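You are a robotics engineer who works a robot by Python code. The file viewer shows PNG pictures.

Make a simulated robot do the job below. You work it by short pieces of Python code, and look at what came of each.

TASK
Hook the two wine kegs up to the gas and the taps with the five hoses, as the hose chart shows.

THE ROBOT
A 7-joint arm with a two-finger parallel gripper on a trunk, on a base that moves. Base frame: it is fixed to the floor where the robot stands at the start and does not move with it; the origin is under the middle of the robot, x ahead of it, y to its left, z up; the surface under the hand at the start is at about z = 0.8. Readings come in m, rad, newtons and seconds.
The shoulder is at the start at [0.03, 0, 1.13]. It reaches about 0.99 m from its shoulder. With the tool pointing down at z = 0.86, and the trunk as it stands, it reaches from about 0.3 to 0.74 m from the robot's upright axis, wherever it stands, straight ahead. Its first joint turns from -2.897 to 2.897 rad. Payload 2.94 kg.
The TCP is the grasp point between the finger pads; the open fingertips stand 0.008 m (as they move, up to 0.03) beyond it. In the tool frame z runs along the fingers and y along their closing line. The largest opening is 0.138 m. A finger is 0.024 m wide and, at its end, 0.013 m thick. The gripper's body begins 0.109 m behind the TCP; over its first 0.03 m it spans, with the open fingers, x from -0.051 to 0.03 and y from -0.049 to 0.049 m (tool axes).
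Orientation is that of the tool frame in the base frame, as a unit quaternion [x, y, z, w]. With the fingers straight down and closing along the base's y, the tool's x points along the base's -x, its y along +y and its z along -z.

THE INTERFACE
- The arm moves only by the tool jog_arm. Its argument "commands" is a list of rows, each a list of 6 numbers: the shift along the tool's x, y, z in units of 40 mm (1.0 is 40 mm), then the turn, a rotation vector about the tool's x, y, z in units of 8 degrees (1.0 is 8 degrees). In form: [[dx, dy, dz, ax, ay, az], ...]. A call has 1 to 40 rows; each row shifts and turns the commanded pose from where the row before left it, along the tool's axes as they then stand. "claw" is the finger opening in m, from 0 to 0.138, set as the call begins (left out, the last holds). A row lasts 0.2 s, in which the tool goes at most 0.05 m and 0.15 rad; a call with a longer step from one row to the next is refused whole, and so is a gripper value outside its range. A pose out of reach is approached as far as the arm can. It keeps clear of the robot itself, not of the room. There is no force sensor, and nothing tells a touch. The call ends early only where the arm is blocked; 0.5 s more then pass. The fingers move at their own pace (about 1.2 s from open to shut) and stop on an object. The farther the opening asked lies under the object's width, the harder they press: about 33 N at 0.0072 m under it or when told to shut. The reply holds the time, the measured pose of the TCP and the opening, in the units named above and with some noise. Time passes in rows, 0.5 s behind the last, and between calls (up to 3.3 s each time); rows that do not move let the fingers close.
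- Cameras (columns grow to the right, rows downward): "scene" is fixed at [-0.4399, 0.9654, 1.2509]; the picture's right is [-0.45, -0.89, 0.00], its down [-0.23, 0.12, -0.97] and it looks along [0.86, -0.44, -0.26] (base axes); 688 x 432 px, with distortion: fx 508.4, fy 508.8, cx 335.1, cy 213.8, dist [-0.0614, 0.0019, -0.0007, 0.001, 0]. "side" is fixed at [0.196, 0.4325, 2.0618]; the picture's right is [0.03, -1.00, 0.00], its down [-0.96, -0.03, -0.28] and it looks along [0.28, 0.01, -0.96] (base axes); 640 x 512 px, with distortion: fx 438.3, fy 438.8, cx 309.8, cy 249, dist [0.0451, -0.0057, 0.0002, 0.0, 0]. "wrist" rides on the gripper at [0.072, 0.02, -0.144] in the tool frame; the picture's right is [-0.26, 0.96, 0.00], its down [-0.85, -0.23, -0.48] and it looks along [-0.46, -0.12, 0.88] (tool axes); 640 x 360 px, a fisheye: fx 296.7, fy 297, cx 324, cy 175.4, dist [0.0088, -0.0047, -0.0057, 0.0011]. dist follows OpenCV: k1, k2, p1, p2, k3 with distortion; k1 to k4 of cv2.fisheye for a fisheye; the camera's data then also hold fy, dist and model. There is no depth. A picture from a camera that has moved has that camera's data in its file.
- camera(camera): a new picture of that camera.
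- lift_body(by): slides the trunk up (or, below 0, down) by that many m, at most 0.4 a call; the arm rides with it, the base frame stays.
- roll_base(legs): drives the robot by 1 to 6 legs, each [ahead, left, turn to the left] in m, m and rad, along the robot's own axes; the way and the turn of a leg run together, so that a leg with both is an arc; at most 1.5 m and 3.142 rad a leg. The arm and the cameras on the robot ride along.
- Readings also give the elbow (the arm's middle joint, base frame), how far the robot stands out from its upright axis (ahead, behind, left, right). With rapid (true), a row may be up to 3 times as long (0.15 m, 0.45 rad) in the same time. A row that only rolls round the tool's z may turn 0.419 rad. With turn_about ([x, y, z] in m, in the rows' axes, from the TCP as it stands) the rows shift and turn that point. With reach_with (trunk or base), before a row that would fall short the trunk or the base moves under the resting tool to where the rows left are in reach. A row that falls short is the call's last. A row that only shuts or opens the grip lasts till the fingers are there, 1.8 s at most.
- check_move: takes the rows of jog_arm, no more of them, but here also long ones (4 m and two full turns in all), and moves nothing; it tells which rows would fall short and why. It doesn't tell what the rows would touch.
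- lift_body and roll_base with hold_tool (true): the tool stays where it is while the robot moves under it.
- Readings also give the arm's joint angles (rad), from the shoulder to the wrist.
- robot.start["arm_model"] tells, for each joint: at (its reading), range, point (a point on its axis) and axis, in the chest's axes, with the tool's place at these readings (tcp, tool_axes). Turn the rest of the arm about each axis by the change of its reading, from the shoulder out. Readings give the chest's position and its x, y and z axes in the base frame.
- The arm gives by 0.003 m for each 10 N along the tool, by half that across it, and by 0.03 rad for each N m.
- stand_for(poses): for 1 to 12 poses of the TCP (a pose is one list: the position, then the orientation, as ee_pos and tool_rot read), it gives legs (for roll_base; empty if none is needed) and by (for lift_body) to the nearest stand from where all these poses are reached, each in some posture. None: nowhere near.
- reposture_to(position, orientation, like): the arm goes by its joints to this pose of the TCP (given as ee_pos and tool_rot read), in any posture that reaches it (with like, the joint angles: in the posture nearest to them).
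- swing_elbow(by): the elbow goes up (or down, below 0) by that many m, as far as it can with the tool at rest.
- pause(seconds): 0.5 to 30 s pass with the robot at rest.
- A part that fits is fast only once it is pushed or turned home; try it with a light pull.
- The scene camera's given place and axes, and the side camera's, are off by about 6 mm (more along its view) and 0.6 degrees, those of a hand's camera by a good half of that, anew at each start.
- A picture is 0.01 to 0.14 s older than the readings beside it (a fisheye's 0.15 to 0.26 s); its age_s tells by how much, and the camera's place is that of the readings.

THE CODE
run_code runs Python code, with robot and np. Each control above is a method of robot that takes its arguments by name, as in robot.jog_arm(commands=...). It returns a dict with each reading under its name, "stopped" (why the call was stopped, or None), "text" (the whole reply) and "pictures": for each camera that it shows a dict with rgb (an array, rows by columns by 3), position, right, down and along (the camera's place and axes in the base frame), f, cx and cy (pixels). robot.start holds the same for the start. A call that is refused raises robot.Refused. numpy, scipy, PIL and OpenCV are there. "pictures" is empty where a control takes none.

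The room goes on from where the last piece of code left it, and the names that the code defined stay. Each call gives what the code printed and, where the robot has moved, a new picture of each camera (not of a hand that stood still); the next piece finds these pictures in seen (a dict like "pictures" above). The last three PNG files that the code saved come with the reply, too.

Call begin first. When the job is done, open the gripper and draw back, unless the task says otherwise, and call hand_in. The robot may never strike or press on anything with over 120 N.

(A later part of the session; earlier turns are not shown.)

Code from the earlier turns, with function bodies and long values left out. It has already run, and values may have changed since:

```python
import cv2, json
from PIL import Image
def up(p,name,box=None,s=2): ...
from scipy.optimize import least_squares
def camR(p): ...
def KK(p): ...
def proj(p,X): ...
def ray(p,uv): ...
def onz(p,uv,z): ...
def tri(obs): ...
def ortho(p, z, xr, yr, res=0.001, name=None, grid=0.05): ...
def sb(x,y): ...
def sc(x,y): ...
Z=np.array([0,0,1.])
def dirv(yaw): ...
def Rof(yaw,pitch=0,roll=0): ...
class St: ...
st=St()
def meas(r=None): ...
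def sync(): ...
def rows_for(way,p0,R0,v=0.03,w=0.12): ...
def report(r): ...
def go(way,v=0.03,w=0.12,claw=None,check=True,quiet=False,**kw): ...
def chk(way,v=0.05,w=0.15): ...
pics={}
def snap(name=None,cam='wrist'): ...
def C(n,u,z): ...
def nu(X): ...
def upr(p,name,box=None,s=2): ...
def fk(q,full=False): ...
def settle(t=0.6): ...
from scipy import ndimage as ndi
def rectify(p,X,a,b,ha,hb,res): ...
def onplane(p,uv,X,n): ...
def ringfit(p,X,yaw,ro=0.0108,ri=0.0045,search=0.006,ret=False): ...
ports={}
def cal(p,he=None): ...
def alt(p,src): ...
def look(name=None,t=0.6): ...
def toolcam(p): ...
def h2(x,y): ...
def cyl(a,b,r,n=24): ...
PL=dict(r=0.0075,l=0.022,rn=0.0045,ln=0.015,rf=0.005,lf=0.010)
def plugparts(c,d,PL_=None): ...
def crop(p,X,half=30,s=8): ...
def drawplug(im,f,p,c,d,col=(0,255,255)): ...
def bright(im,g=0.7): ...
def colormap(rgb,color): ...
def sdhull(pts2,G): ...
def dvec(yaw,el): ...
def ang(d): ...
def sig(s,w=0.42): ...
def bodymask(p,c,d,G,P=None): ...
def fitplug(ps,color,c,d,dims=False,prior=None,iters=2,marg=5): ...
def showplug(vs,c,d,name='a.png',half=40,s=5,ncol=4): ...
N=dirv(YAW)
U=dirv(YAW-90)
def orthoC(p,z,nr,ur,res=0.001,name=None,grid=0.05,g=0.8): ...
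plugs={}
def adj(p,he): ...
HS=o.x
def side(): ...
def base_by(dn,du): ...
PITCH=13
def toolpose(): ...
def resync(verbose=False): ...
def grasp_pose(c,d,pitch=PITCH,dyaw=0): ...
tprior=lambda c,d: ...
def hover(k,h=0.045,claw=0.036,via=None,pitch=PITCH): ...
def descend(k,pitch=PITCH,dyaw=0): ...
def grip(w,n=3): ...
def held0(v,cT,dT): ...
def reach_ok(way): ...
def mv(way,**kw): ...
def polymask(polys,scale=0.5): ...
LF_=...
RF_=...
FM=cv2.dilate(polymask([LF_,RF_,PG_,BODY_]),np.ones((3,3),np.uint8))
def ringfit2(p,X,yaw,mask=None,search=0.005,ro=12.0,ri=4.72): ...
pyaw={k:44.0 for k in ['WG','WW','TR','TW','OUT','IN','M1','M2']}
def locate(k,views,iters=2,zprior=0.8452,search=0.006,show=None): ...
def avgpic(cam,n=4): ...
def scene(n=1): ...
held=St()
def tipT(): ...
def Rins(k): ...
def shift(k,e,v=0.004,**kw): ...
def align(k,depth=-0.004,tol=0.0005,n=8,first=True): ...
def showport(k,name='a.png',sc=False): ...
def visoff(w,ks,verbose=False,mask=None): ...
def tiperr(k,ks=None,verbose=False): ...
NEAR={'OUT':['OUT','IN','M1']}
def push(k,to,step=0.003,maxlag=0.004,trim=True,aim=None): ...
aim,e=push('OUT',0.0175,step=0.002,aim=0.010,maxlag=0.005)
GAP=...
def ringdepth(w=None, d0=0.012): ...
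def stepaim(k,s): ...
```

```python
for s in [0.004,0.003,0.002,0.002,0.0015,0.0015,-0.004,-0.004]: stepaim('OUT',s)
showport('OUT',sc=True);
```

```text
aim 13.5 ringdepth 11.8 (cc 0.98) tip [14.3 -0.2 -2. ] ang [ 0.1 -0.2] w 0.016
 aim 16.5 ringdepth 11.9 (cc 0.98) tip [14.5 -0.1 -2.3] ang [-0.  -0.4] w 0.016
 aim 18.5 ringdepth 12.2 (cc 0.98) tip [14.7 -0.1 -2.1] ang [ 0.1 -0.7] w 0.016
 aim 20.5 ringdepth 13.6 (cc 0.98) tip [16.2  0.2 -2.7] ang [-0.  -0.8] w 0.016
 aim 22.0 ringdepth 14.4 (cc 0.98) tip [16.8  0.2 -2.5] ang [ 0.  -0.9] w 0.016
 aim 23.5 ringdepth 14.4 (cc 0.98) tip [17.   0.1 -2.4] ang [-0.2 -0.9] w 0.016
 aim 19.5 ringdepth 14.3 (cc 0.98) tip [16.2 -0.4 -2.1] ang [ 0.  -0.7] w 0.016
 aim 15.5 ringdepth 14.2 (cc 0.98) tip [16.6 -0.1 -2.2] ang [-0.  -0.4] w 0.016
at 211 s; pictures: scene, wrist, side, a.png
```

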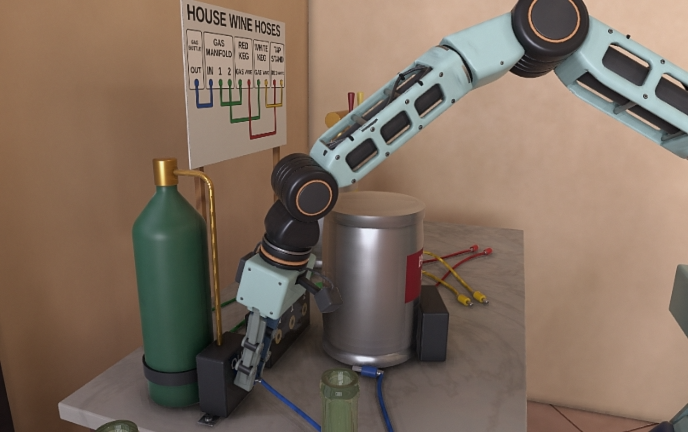

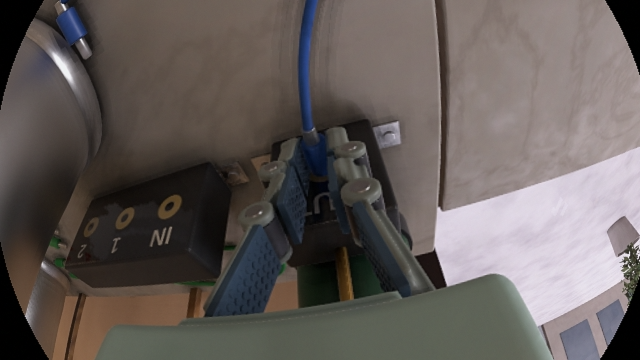

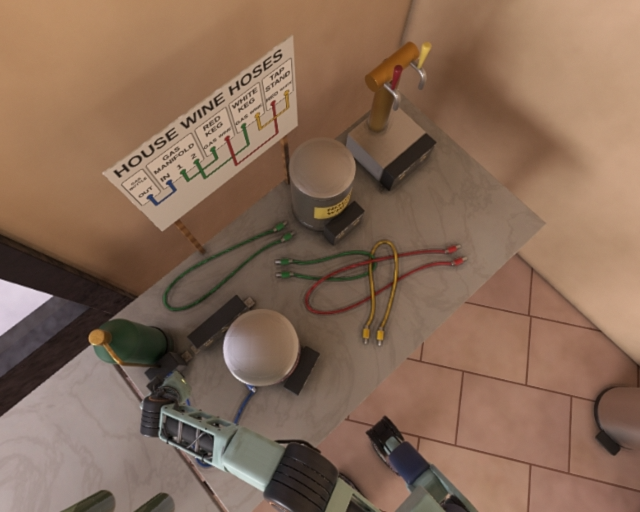

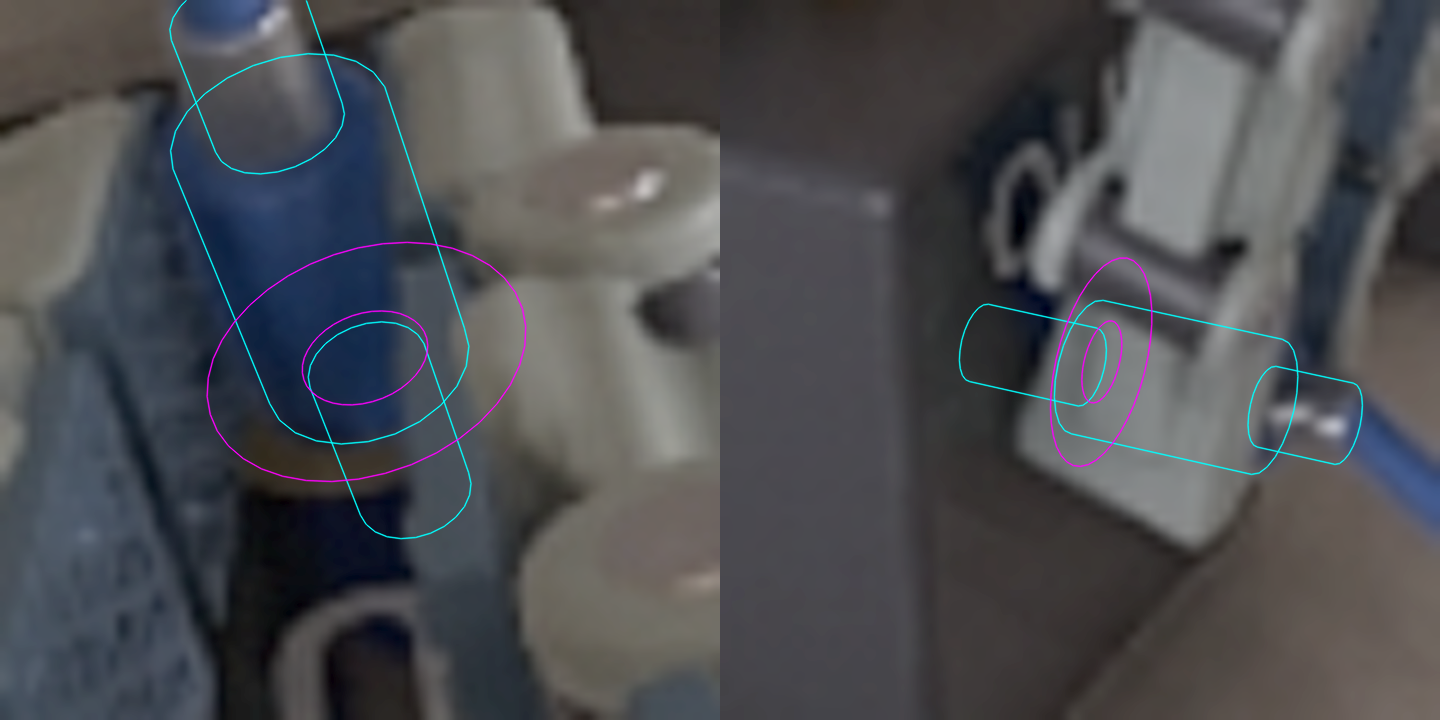

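```python
for s in [-0.002,-0.0015,-0.001,-0.001]: stepaim('OUT',s)
```

```text
aim 13.5 ringdepth 14.2 (cc 0.98) tip [16.9  0.4 -2.6] ang [-0.  -0.1] w 0.016
 aim 12.0 ringdepth 14.1 (cc 0.98) tip [16.9  0.1 -2.3] ang [-0. -0.] w 0.016
 aim 11.0 ringdepth 13.8 (cc 0.98) tip [16.6  0.1 -2.3] ang [0.  0.1] w 0.016
 aim 10.0 ringdepth 12.2 (cc 0.98) tip [14.5 -0.4 -1.7] ang [0.1 0.1] w 0.016
at 215 s; pictures: scene, wrist, side
```

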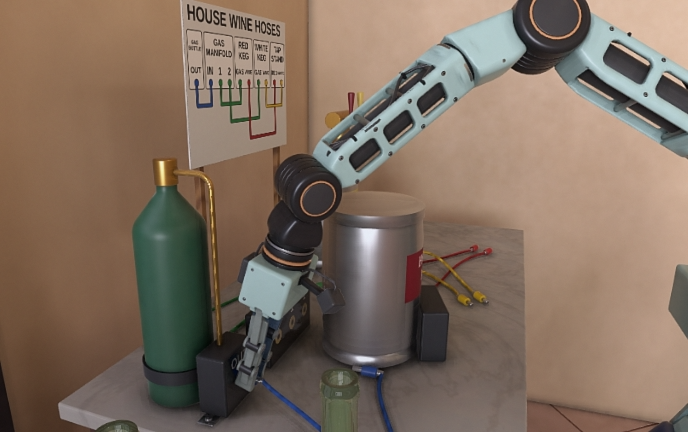

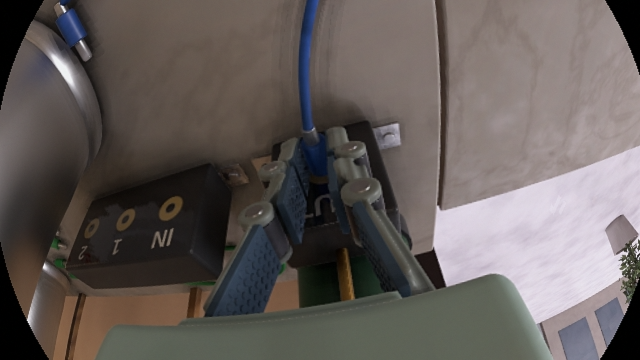

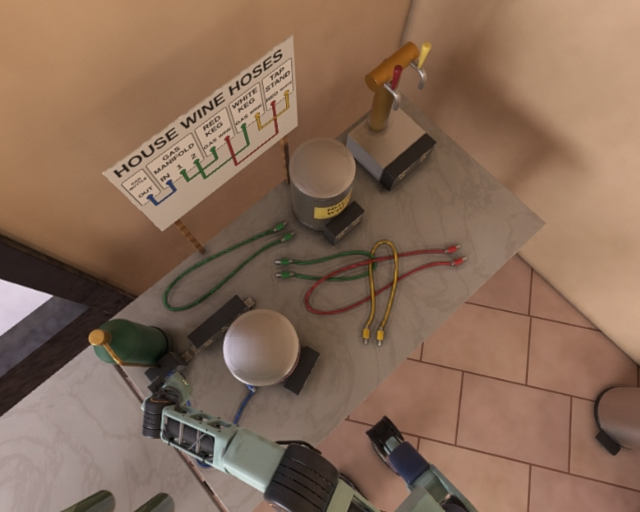

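```python
for s in [0.006,0.004,0.0025,0.0015,-0.0075]: stepaim('OUT',s)
grip(0.036)
v=look('o1'); 
go((st.p-st.R[:,2]*0.04-N*0.003,None),v=0.01); v2=look('o2')
def seated(k): return ports[k]-dirv(pyaw[k])*PL['l']/2,dirv(pyaw[k])
Image.fromarray(np.hstack([showplug([v],*seated('OUT'),None,30,9),showplug([v2],*seated('OUT'),None,30,9),showplug([scene(3)],*seated('OUT'),None,30,9)])).save('a.png')
```

```text
aim 16.0 ringdepth 12.4 (cc 0.98) tip [14.6 -0.3 -2. ] ang [ 0.1 -0.4] w 0.016
 aim 20.0 ringdepth 13.2 (cc 0.98) tip [15.4 -0.5 -1.7] ang [-0.  -0.5] w 0.016
 aim 22.5 ringdepth 14.4 (cc 0.98) tip [16.2 -0.5 -1.8] ang [-0.  -0.8] w 0.016
 aim 24.0 ringdepth 14.5 (cc 0.97) tip [16.6  0.1 -2.3] ang [-0. -1.] w 0.016
 aim 16.5 ringdepth 14.3 (cc 0.98) tip [16.5 -0.4 -2. ] ang [-0.1 -0.2] w 0.016
width 0.0353 None
t=224.6 pos [0.1588 0.7745 0.9061] err mm [-0.2 -0.4 -0.3] rot err deg [ 0.1  -0.12 -0.01] w 0.0353 q [-0.07  0.86  0.42  1.42 -0.66  0.7   0.79]
at 225 s; pictures: scene, wrist, side, a.png
```

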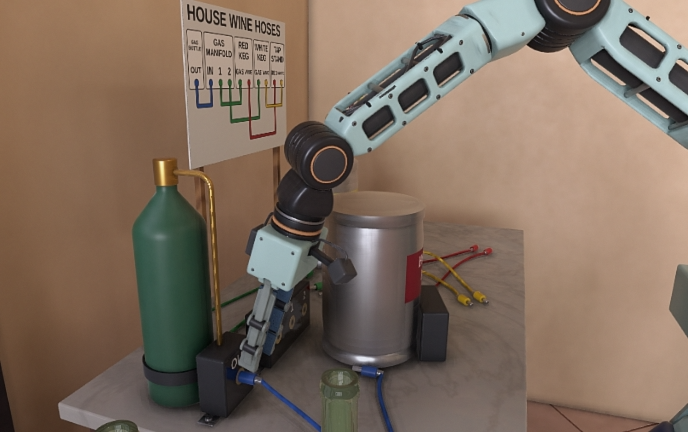

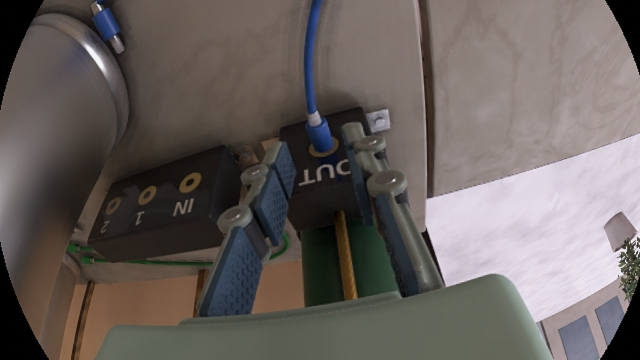

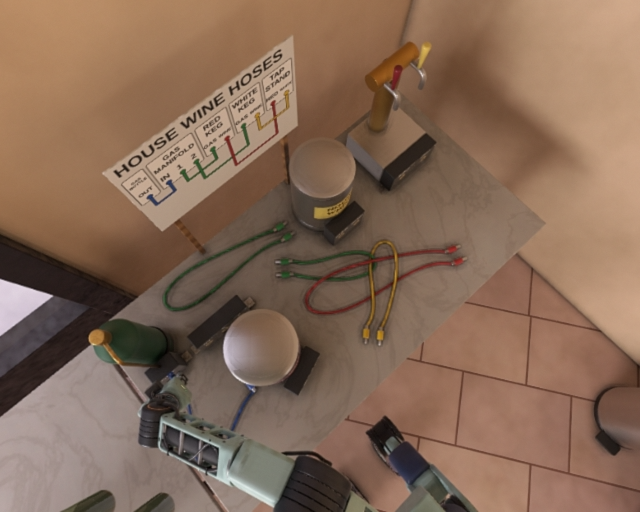

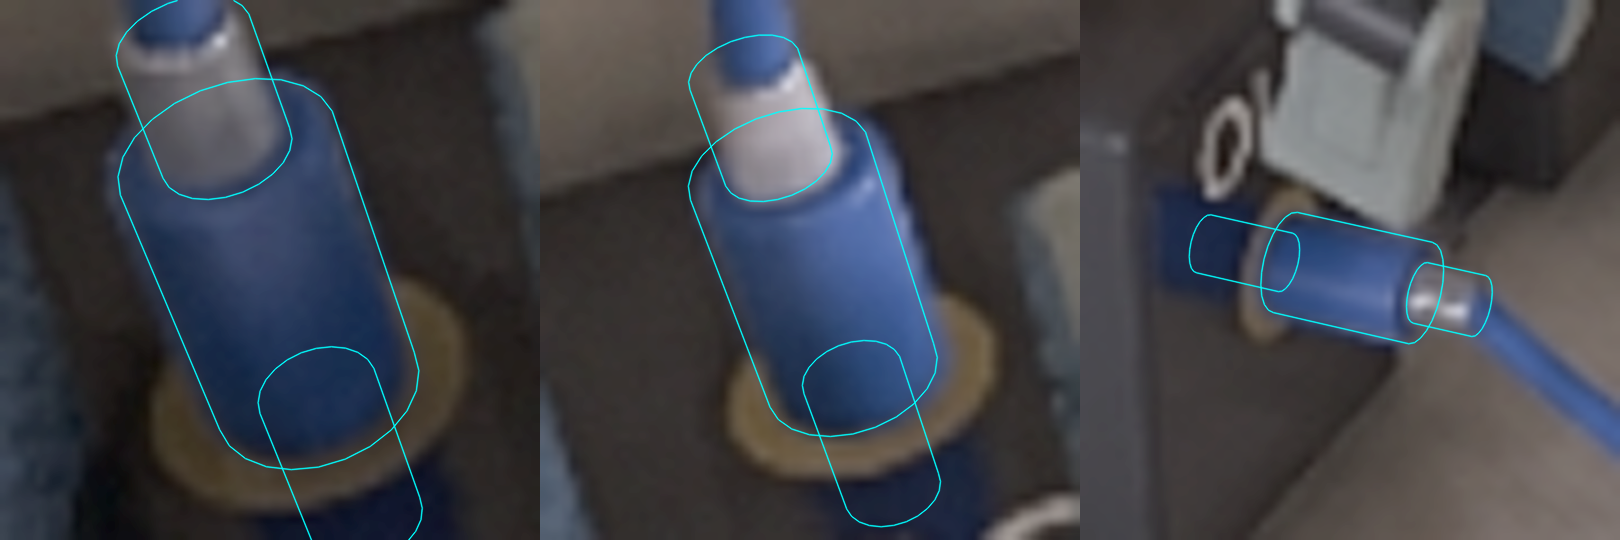

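```python
mv([(C(0.60,-0.44,1.0),Rof(44,15)),(C(0.55,-0.40,1.16),Rof(44,10)),(C(0.50,-0.27,1.17),Rof(44,5))])
look('u0')
def base_by(dn,du,**kw):
    ax=np.array(st.last['chest axes']); h=np.arctan2(ax[0][1],ax[0][0]); v=N*dn+U*du
    r=robot.roll_base(legs=[[float(v[0]*np.cos(h)+v[1]*np.sin(h)),float(-v[0]*np.sin(h)+v[1]*np.cos(h)),0.0]],**kw); st.last=r
    if r['stopped']: print(r['text'])
    settle(0.7); resync(); print('heading %.1f'%np.degrees(h),'chest',nu(st.last['chest position']),'tool',nu(st.p))
def base_to(n,u,**kw):
    c=nu(st.last['chest position']); base_by(n-c[0],u-c[1],**kw)
base_to(-0.008,-0.05); base_to(-0.006,0.15)
mv((C(0.47,0.15,1.02),Rof(44,5)),claw=0.1); v=look('u1')
orthoC(v,0.805,(0.42,0.70),(0.0,0.32),0.0003,'a.png',0);
def topmap(name='b.png',ur=(-0.6,0.68),nr=(0.22,0.96),res=0.0009): return orthoC(adj(avgpic('side',2),HS),0.805,nr,ur,res,name,0.1)
topmap();
```

```text
t=228.6 pos [0.1718 0.5419 1.168 ] err mm [-0.3  0.3 -2. ] rot err deg [ 0.39 -0.16  0.1 ] w 0.0353 q [ 0.48  0.23  0.61  1.58 -0.15  1.28  0.16] 
heading 44.3 chest [-0.0078 -0.048   1.1313] tool [ 0.5008 -0.0678  1.1677]
heading 44.3 chest [-0.0065  0.149   1.1307] tool [0.5025 0.1299 1.1681]
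t=238.1 pos [0.4405 0.2179 1.02  ] err mm [-1.8 -0.7  0. ] rot err deg [ 0.13 -0.15  0.24] w 0.0999 q [ 0.48  0.28  0.55  1.97 -0.19  0.85  0.17]
at 239 s; pictures: scene, wrist, side, a.png, b.png
```

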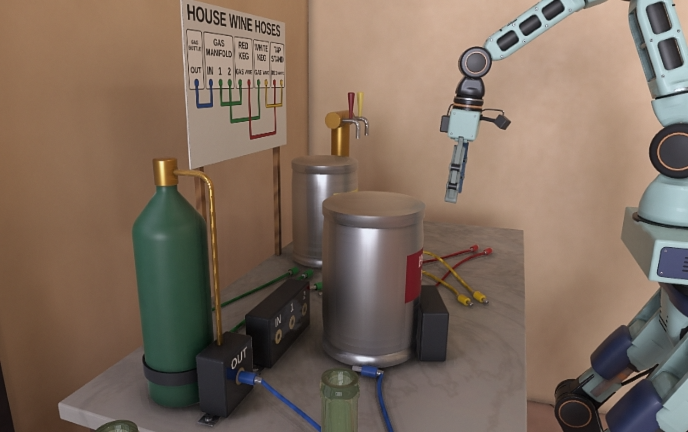

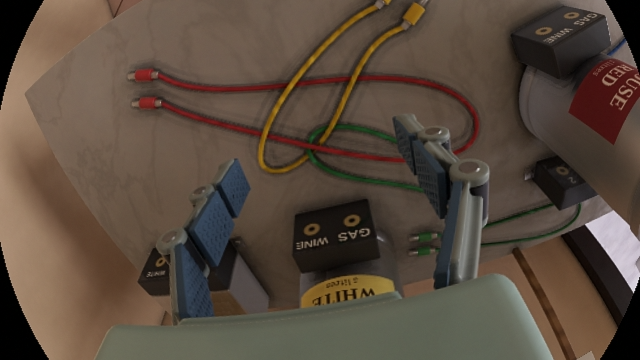

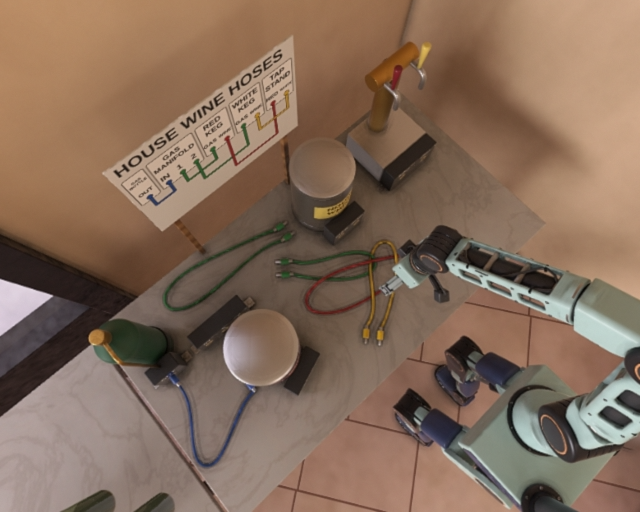

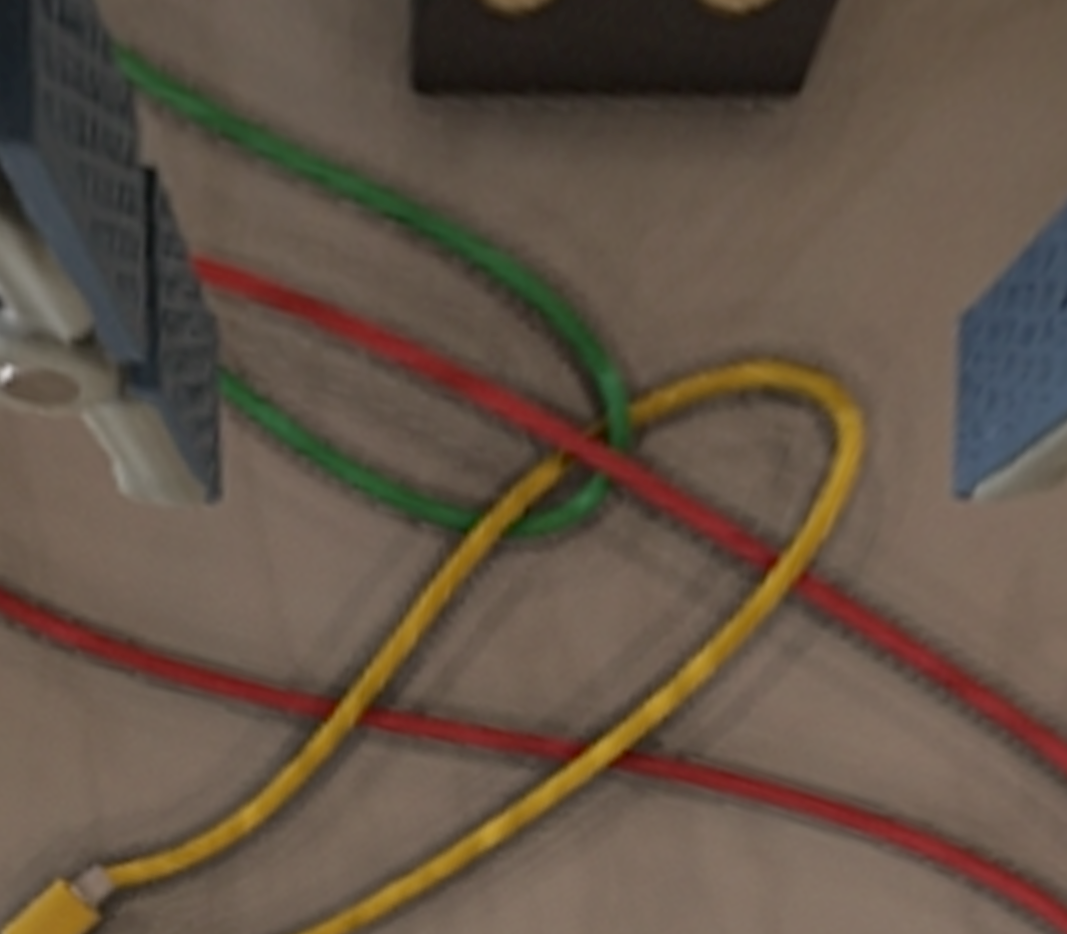

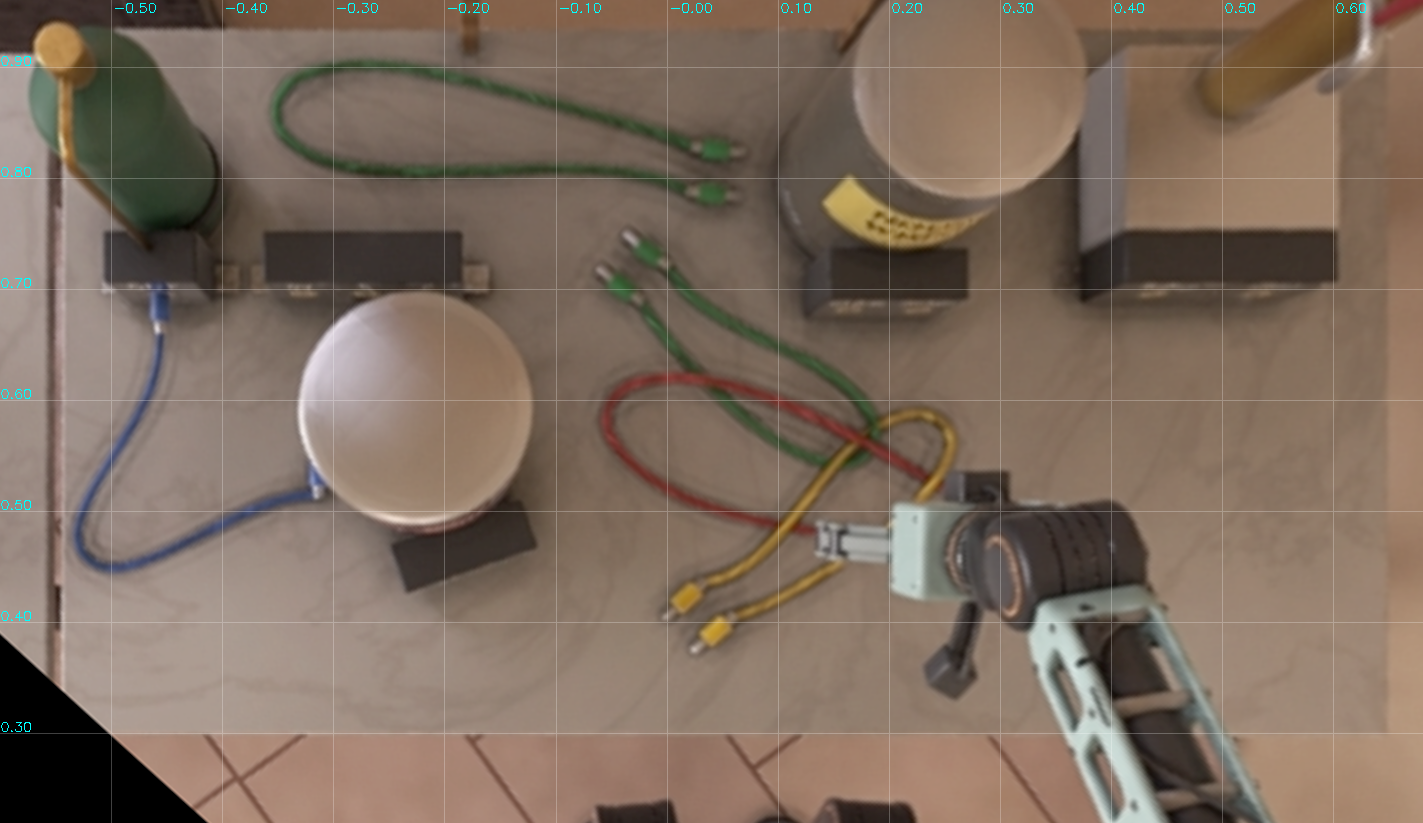

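```python
def pickprep(k,via=None,claw=0.030,pitch=PITCH,h=0.045):
    v1=hover(k,h=h,claw=claw,via=via,pitch=pitch); a=showplug([v1],*plugs[k][:2],None,45,6)
    v2=descend(k,pitch); c,d,col=plugs[k]
    c2,d2,P,e=fitplug([v2],col,c,d,prior=tprior,iters=2)
    b=showplug([v2],c2,d2,None,45,6)
    Image.fromarray(np.hstack([a,b])).save('a.png')
    pt,Rt=v2['tool']; print('plug in tool',Rt.T@(c2-pt),Rt.T@d2,'fit',round(e,3),'tool z',pt[2],meas()[0][2])
    held.c=Rt.T@(c2-pt); held.d=Rt.T@d2; held.col=col; held.k=k
c,d,_=plugs['YA']; p,R=grasp_pose(c,d)
print(reach_ok([(C(0.44,0.10,0.97),Rof(110,8)),(p+Z*0.045,R),(p,R)]))
pickprep('YA',via=[(C(0.44,0.10,0.97),Rof(110,8))])
```

```text
True
t=243.3 pos [0.321  0.2422 0.8774] err mm [0.1 0.2 0.8] rot err deg [ 0.16 -0.14 -0.16] w 0.0298 q [ 0.64  0.78  0.95  2.08 -0.61  0.77 -1.62] 
YA moved [-0.9 -1.6  0.6] [176.8  -7.2] was [175.5  -1.8] 0.178
t=246.2 pos [0.3188 0.2426 0.83  ] err mm [-0.4 -0.2 -1.6] rot err deg [ 0.08  0.1  -0.17] w 0.0298 q [ 0.57  0.86  0.85  2.07 -0.7   0.69 -1.59] 
plug in tool [-0.0054  0.0023  0.0261] [-0.9431 -0.0086  0.3325] fit 0.26 tool z 0.8324113243789081 0.83
at 247 s; pictures: scene, wrist, side, a.png
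```

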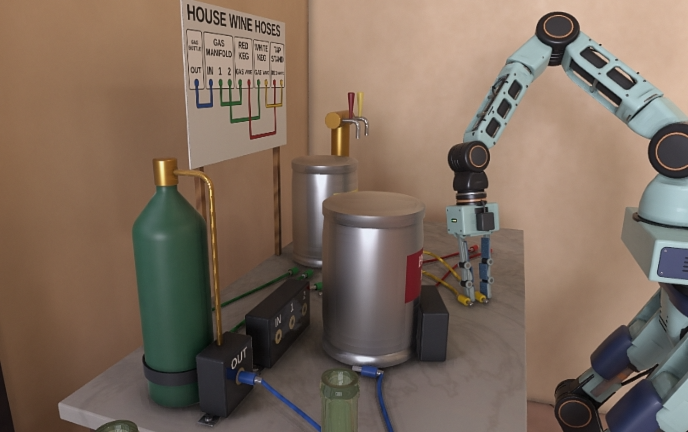

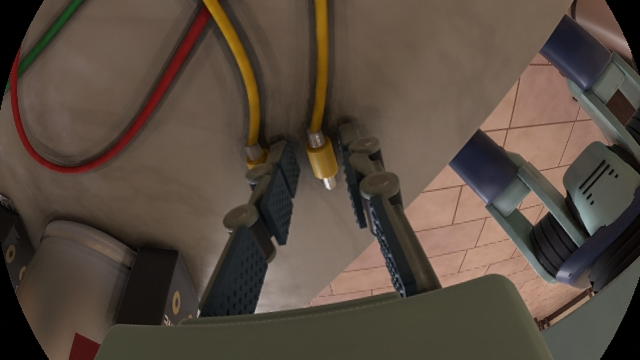

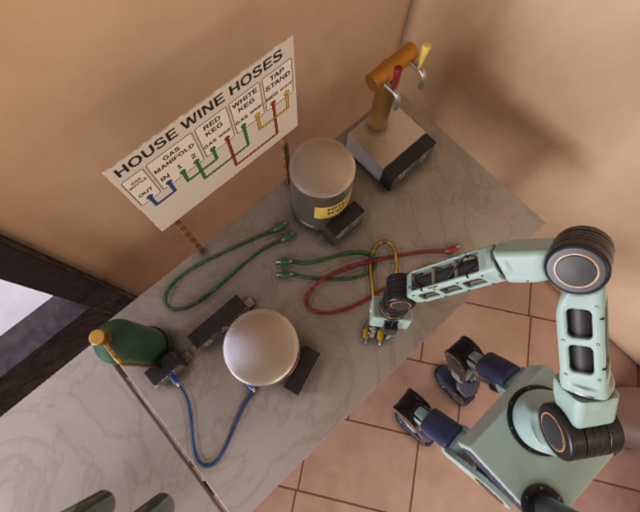

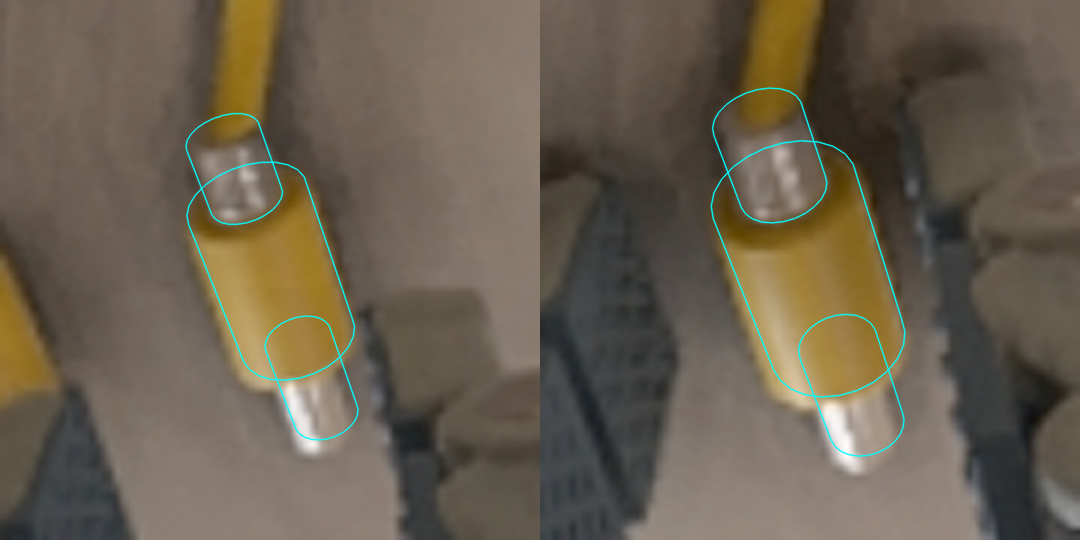

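```python
PL.update(r=0.008,l=0.024,rn=0.0045,ln=0.0145,rf=0.005,lf=0.010)
def linmap(rgb,color):
    f=rgb.astype(np.float32); r,g,b=f[...,0],f[...,1],f[...,2]
    return {'blue':b-r,'yellow':(r+g)/2-b,'red':r-(g+b)/2,'green':g-(r+b)/2}[color]
def contour(p,c,d,P=None):
    # 3D edge points of the coloured body, with a point just outside for each, and a tag
    P=P or PL; h=P['l']/2; v=p['position']-c; along=v@d; e1=v-d*along; D=np.linalg.norm(e1); e1/=D; e2=np.cross(d,e1)
    def circ(r,a): return r*(np.cos(a)*e1+np.sin(a)*e2)
    a0=np.arccos(P['r']/D); E=[]
    for sg in (1,-1):
        for s in np.linspace(-0.85,0.85,9):
            X=c+d*h*s+circ(P['r'],sg*a0); E.append((X,X+circ(0.0005,sg*a0),'side'))
    sg=1 if along<0 else -1     # far end
    rs=P['rf'] if sg==1 else P['rn']
    for a in np.linspace(-1.25,1.25,11):
        X=c+sg*d*h+circ(P['r'],a); E.append((X,X+sg*d*0.0005*np.cos(a)+np.sin(a)*e2*0.0005*0.7,'far'))
    if abs(along)>h+0.03:
        for a in np.linspace(-1.1,1.1,9):
            X=c-sg*d*h+circ(rs,a); E.append((X,X-circ(0.0005,a),'base'))
        for a in [1.75,1.95,-1.75,-1.95]:
            X=c-sg*d*h+circ(P['r'],a); E.append((X,X+circ(0.0005,a),'rear'))
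    else:
        for a in [0.9,1.1,1.3,-0.9,-1.1,-1.3]:
            X=c-sg*d*h+circ(P['r'],a); E.append((X,X-sg*d*0.0005,'rear'))
    return np.array([e[0] for e in E]),np.array([e[1] for e in E]),np.array([e[2] for e in E])
def edgefit(ps,color,c,d,prior=None,masks=None,rng=(3.0,2.0,1.5,1.2),dims=False,verbose=False):
    yaw,el=ang(d); x=np.array([*(c*1e3),yaw,el]+([PL['r']*1e3,PL['l']*1e3,PL['rf']*1e3] if dims else []))
    def un(x):
        P=dict(PL)
        if dims: P['r'],P['l'],P['rf']=x[5:8]/1e3
        return x[:3]/1e3,dvec(x[3],x[4]),P
    maps=[linmap(p['rgb'],color) for p in ps]; coefs=[ndi.spline_filter(m,3) for m in maps]
    for R_ in rng:
        c,d,P=un(x); D=[]
        for i,p in enumerate(ps):
            X,Xo,tag=contour(p,c,d,P); uv=proj(p,X); nn=proj(p,Xo)-uv; nn/=np.linalg.norm(nn,axis=1)[:,None]
            t=np.arange(-R_-2,R_+2.01,0.1); Q=uv[:,None]+nn[:,None]*t[None,:,None]
            prof=ndi.map_coordinates(coefs[i],[Q[...,1],Q[...,0]],order=3,prefilter=False,mode='nearest')
            g=-ndi.gaussian_filter1d(prof,5,axis=1,order=1)*10
            inner=np.abs(t)<=R_; gi=g[:,inner]; j=gi.argmax(1); off=t[inner][j]; stg=gi.max(1)
            ok=(j>0)&(j<inner.sum()-1)&(stg>2.0)
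            H,W=maps[i].shape; ok&=(uv[:,0]>2)&(uv[:,0]<W-3)&(uv[:,1]>2)&(uv[:,1]<H-3)
            if masks is not None and masks[i] is not None:
                ok&=masks[i][np.clip(uv[:,1].round().astype(int),0,H-1),np.clip(uv[:,0].round().astype(int),0,W-1)]==0
            wt=np.sqrt(np.clip(stg/max(np.percentile(stg,70),1e-3),0,1))*ok
            D.append((p,uv+nn*off[:,None],nn,wt,tag))
        def res(x):
            c,d,P=un(x); R=[]
            for p,q,nn,wt,tag in D:
                X=contour(p,c,d,P)[0]
                if len(X)!=len(q): R.append(np.zeros(len(q))); continue
                R.append(((proj(p,X)-q)*nn).sum(1)*wt/0.4)
            if prior: R.append(np.atleast_1d(prior(c,d)))
            return np.concatenate(R)
        o=least_squares(res,x,loss='soft_l1',f_scale=1.0); x=o.x
    c,d,P=un(x); n_=sum((D_[3]>0).sum() for D_ in D)
    rms=np.sqrt((o.fun[:sum(len(D_[1]) for D_ in D)]**2).sum()/max(n_,1))*0.4
    if verbose:
        for p,q,nn,wt,tag in D:
            r=((q-proj(p,contour(p,c,d,P)[0]))*nn).sum(1); print({t_:(round(float(np.mean(r[(tag==t_)&(wt>0)])),2),int(((tag==t_)&(wt>0)).sum())) for t_ in set(tag.tolist()) if ((tag==t_)&(wt>0)).any()})
    return c,d,P,rms
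tp2=lambda c,d:[(c[2]-0.8083)/0.0004,d[2]/0.1]
for n_ in ['b1','c2','c4','c5','c6','h_B1','d_B1']:
    c,d,P,e=edgefit([pics[n_]],'blue',np.array([0.67,0.1271,0.8087]),dvec(105.5,-3),prior=tp2,verbose=True); print(n_,c,np.round(ang(d),1),round(e,2))
for n_ in ['h_YA','d_YA']:
    c,d,P,e=edgefit([pics[n_]],'yellow',plugs['YA'][0],dvec(176,-2),prior=tp2,verbose=True); print(n_,c,np.round(ang(d),1),round(e,2))
    globals()['im_'+n_]=showplug([pics[n_]],c,d,None,35,8)
Image.fromarray(np.hstack([im_h_YA,im_d_YA])).save('a.png')
```

```text
{'base': (0.08, 9), 'far': (-0.02, 11), 'rear': (-0.1, 4), 'side': (-0.25, 18)}
b1 [0.6701 0.1268 0.8081] [104.3  -7.9] 0.22
{'base': (0.26, 8), 'far': (-0.03, 11), 'rear': (0.47, 4), 'side': (-0.44, 18)}
c2 [0.6702 0.1275 0.8079] [110.8   3.1] 0.35
{}
c4 [0.5824 0.0545 0.8083] [-55.8  -0. ] 0.0
{'base': (0.19, 9), 'far': (-0.09, 11), 'rear': (-0.55, 4), 'side': (-0.4, 18)}
c5 [0.6726 0.127  0.8072] [108.5  -2.1] 0.37
{'base': (0.05, 9), 'far': (-0.05, 11), 'rear': (-0.71, 4), 'side': (-0.42, 18)}
c6 [0.6709 0.1283 0.8079] [110.6   0.5] 0.35
{'base': (0.1, 9), 'far': (-0.09, 11), 'rear': (-0.55, 4), 'side': (-0.19, 18)}
h_B1 [0.671  0.1285 0.808 ] [105.9  -5.9] 0.25
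{'base': (0.08, 9), 'far': (-0.03, 11), 'rear': (-0.63, 3), 'side': (-0.13, 18)}
d_B1 [0.6706 0.1286 0.808 ] [106.1  -5.6] 0.24
{'base': (0.05, 9), 'far': (-0.03, 11), 'rear': (-0.7, 4), 'side': (-0.05, 18)}
h_YA [0.3094 0.2438 0.8082] [175.   -4.8] 0.22
{'base': (0.07, 9), 'far': (-0.01, 11), 'rear': (-0.21, 4), 'side': (0.08, 18)}
d_YA [0.3087 0.2441 0.8083] [174.2  -3.2] 0.18
at 247 s; pictures: a.png
```

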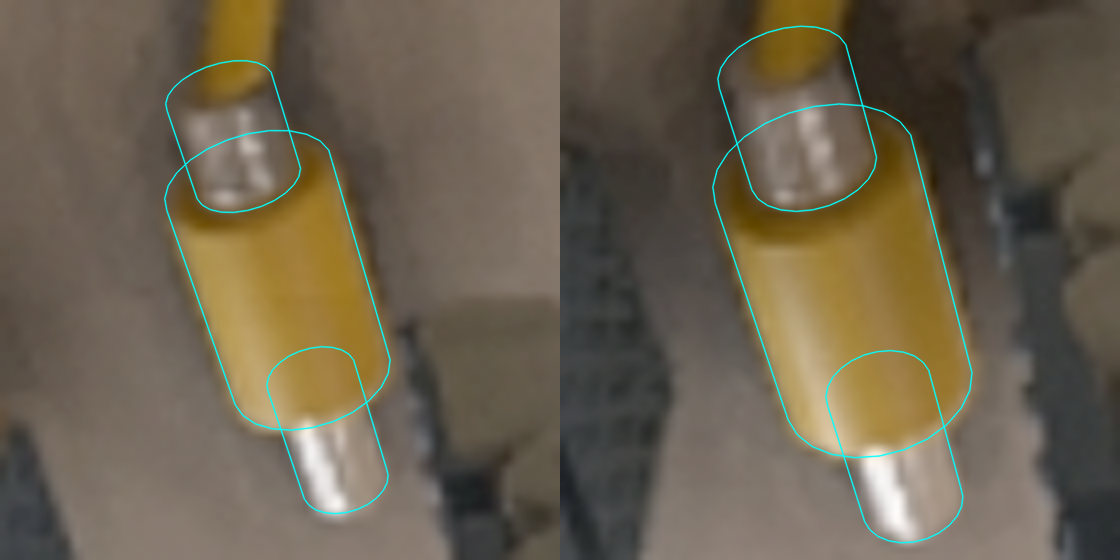

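```python
RMASK=cv2.dilate(polymask([RF_]),np.ones((5,5),np.uint8))
def pregrasp_fit(k):
    v=pics['d_'+k]; c,d,col=plugs[k]
    c,d,P,e=edgefit([v],col,c,d,prior=tp2)
    pt,Rt=v['tool']; zt=max(np.mean([pt[2],v['ee'][0][2],v['cmd'][0][2]]),st.zmin)
    vv=dict(v); vv['position']=v['position']+Z*(zt-pt[2]); pt=pt+Z*(zt-pt[2])
    c,d,P,e=edgefit([vv],col,onz(vv,proj(v,c),0.8083),d,prior=tp2,rng=(1.5,1.2))
    held.c=Rt.T@(c-pt); held.d=Rt.T@d; held.col=col; held.k=k; held.z0=held.c[2]; held.p0=np.degrees(np.arctan2(held.d[2],-held.d[0]))
    print('pre-grasp in tool',held.c,held.d,'pitch %.1f'%held.p0,'rms',round(e,2)); return vv,c,d
def inhand(show='a.png',sz=0.0005):
    w=cal(avgpic('wrist',3)); pt,Rt=w['tool']
    def prior(c,d):
        cT=Rt.T@(c-pt); dT=Rt.T@d
        return [(cT[2]-held.z0)/sz,dT[1]/0.015,(cT[1]-0.0005)/0.001,(np.degrees(np.arctan2(dT[2],-dT[0]))-held.p0)/3]
    c0=held.c.copy(); c0[1]=0.0005; d0=held.d.copy(); d0[1]=0; d0/=np.linalg.norm(d0)
    c,d,P,e=edgefit([w],held.col,*held0(w,c0,d0),prior=prior,masks=[RMASK],verbose=True)
    held.c=Rt.T@(c-pt); held.d=Rt.T@d
    print('in hand',held.c,held.d,'pitch %.1f'%np.degrees(np.arctan2(held.d[2],-held.d[0])),'tip',tipT(),'rms',round(e,2))
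    im=showplug([w],c,d,None,35,8)
    if show: Image.fromarray(np.hstack([im,bright(crop(w,c,35,8)[0])])).save(show)
    return im
st.zmin=0.8312
plugs['YA']=(np.array([0.3087,0.2441,0.8083]),dvec(174.5,-4),'yellow')
pregrasp_fit('YA')
grip(0.0); go((st.p+Z*0.04,None),v=0.01); settle(); inhand();
```

```text
pre-grasp in tool [-0.0056  0.0019  0.025 ] [-0.9559 -0.0441  0.2904] pitch 16.9 rms 0.19
width 0.016 None
t=250.0 pos [0.32   0.2412 0.8708] err mm [ 0.8 -1.6 -0.8] rot err deg [-0.04 -0.01 -0.16] w 0.016 q [ 0.64  0.8   0.95  2.08 -0.64  0.77 -1.61] 
{'base': (0.05, 8), 'far': (-0.02, 5), 'rear': (-0.68, 2), 'side': (0.01, 9)}
in hand [-0.0056 -0.0001  0.025 ] [-0.9683 -0.0182  0.2491] pitch 14.4 tip [-0.0313 -0.0005  0.0316] rms 0.28
at 251 s; pictures: scene, wrist, side, a.png
```

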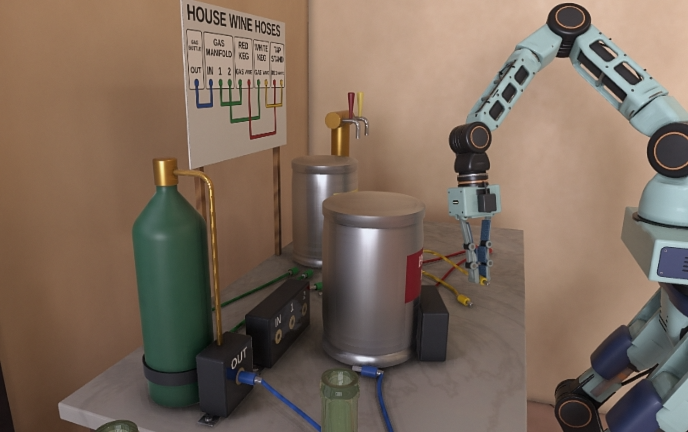

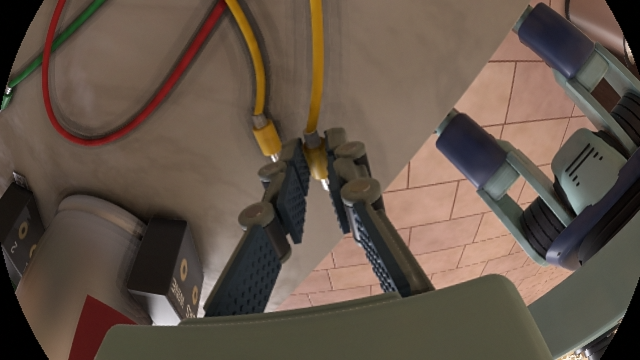

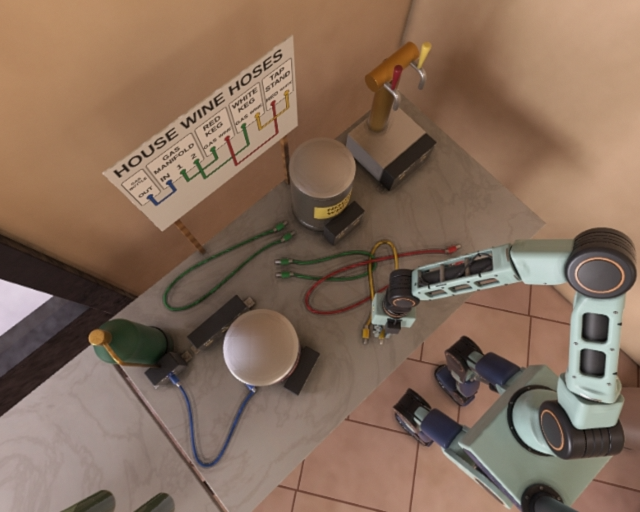

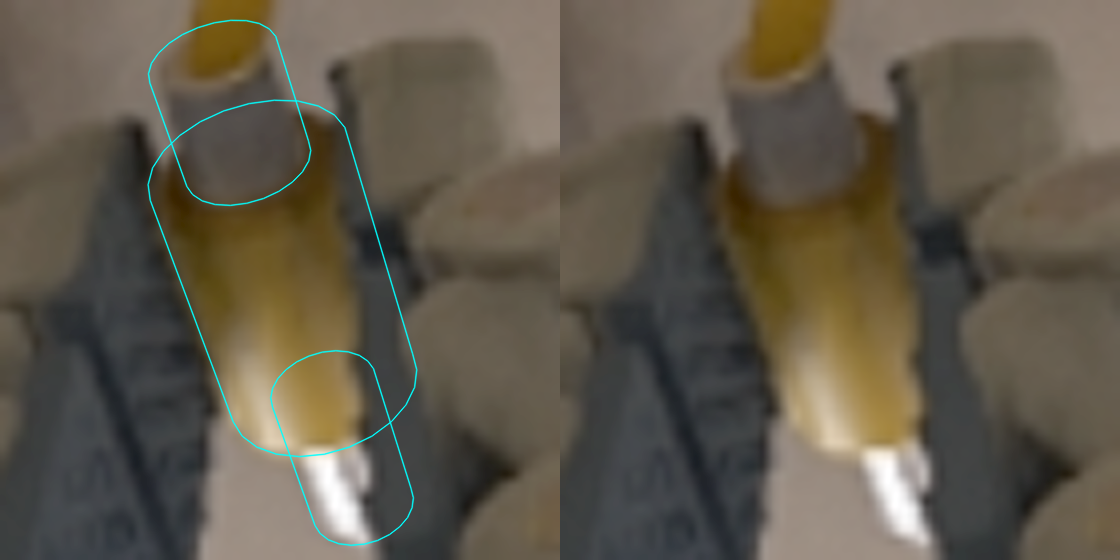

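```python
way=[(C(0.43,0.12,0.98),Rof(130,13)),(C(0.50,0.28,1.04),Rof(60,13)),(C(0.55,0.44,1.06),Rof(10,13))]
mv(way,v=0.02,w=0.12); settle(1); a=topmap(None,(-0.2,0.68),(0.28,0.8))
mv((C(0.56,0.52,1.16),Rof(0,13)),v=0.012); settle(1); b=topmap(None,(-0.2,0.68),(0.28,0.8))
Image.fromarray(np.vstack([a,b])).save('a.png'); up(scene(2),'b.png',(380,120,560,320),5)
```

```text
t=256.5 pos [0.6994 0.0629 1.0587] err mm [-1.9 -2.7 -1.3] rot err deg [-0.01 -0.02  0.27] w 0.016 q [ 0.76  0.52  0.36  1.47 -0.26  0.96  0.26] 
t=260.9 pos [0.7637 0.0137 1.1588] err mm [-0.4 -1.3 -1.2] rot err deg [0.2  0.03 0.25] w 0.016 q [ 0.75  0.64  0.3   0.97 -0.23  1.33  0.27]
at 264 s; pictures: scene, wrist, side, a.png, b.png
```

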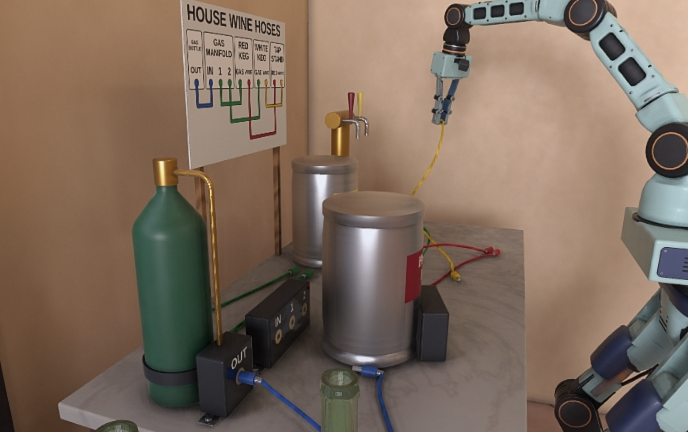

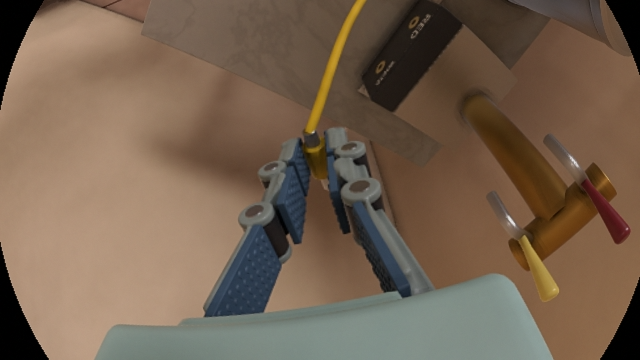

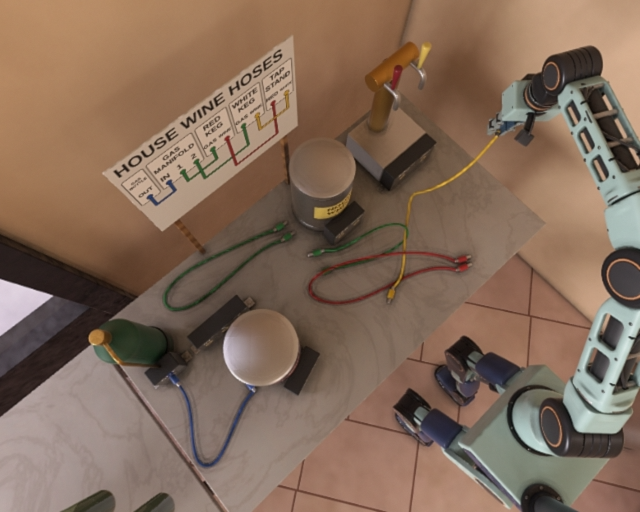

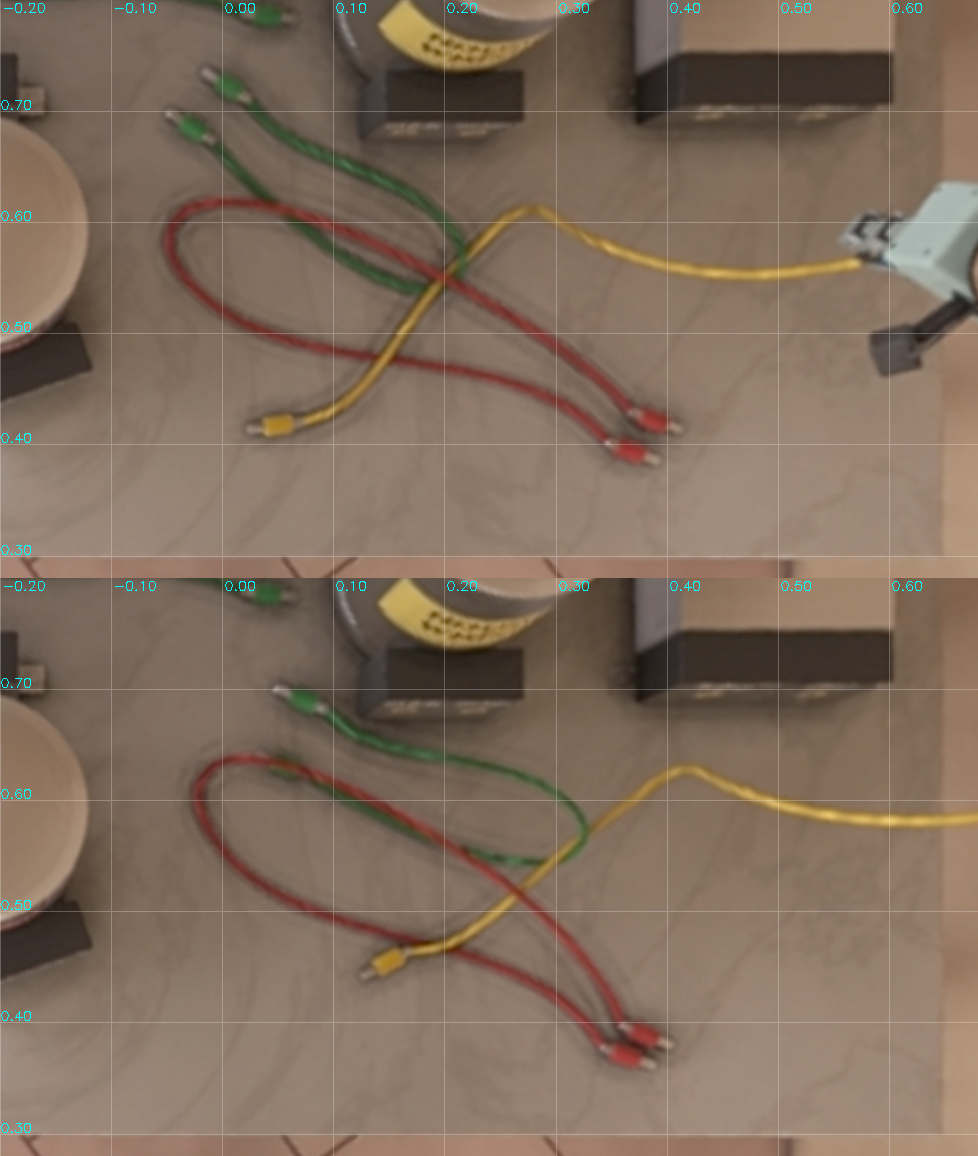

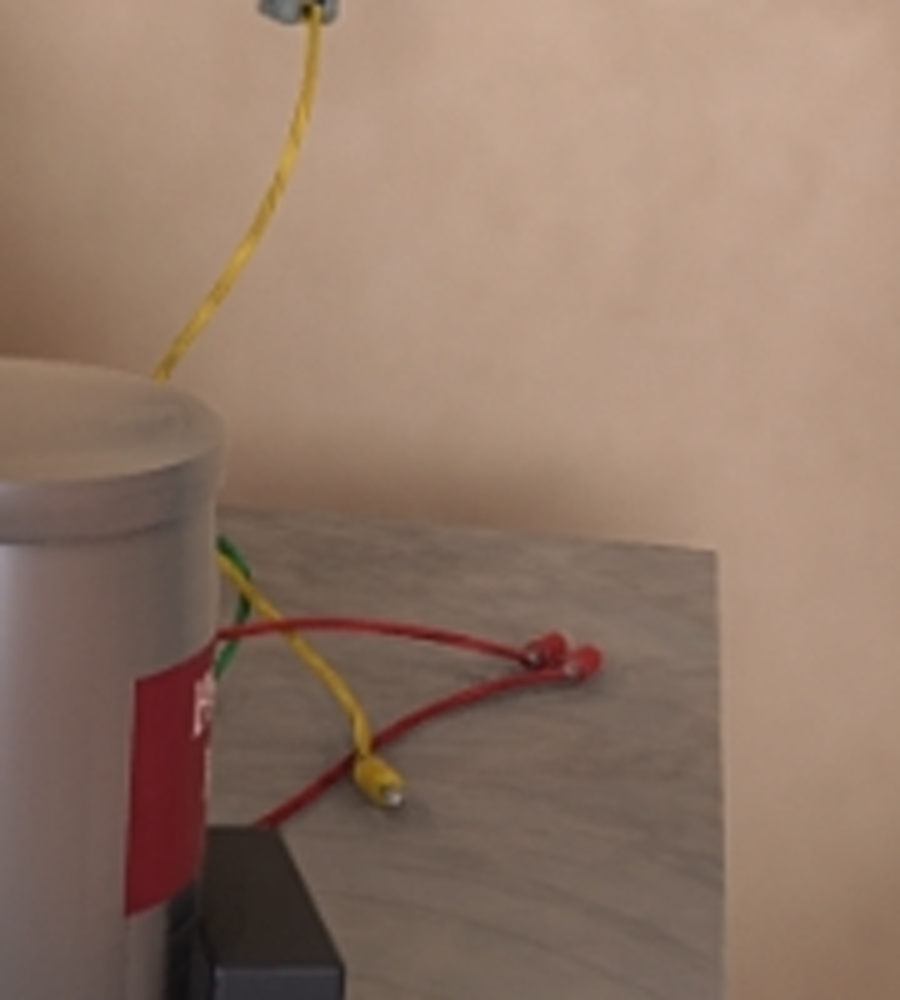

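```python
mv((C(0.57,0.40,1.24),Rof(20,20)),v=0.012)
r=robot.lift_body(by=0.09); st.last=r; settle(1); resync(); print(nu(st.p),r['stopped'])
a=topmap(None,(-0.2,0.68),(0.28,0.8)); s1=scene(2)['rgb'][100:320,380:560]
mv((C(0.56,0.36,1.39),Rof(25,25)),v=0.008); settle(1); b=topmap(None,(-0.2,0.68),(0.28,0.8)); s2=scene(2)['rgb'][100:320,380:560]
Image.fromarray(np.vstack([a,b])).save('a.png'); up(np.hstack([s1,s2]),'b.png',None,4)
```

```text
t=268.6 pos [0.6875 0.1077 1.238 ] err mm [-0.4 -0.5 -2. ] rot err deg [-0.17  0.09  0.09] w 0.016 q [ 0.74  0.38  0.44  1.21 -0.2   1.24  0.1 ] 
[0.5688 0.3988 1.3285] None
t=274.4 pos [0.6539 0.129  1.3915] err mm [ 1.  -1.   1.5] rot err deg [0.08 0.16 0.11] w 0.016 q [ 0.76  0.26  0.48  1.22 -0.14  1.26  0.04]
at 276 s; pictures: scene, wrist, side, a.png, b.png
```

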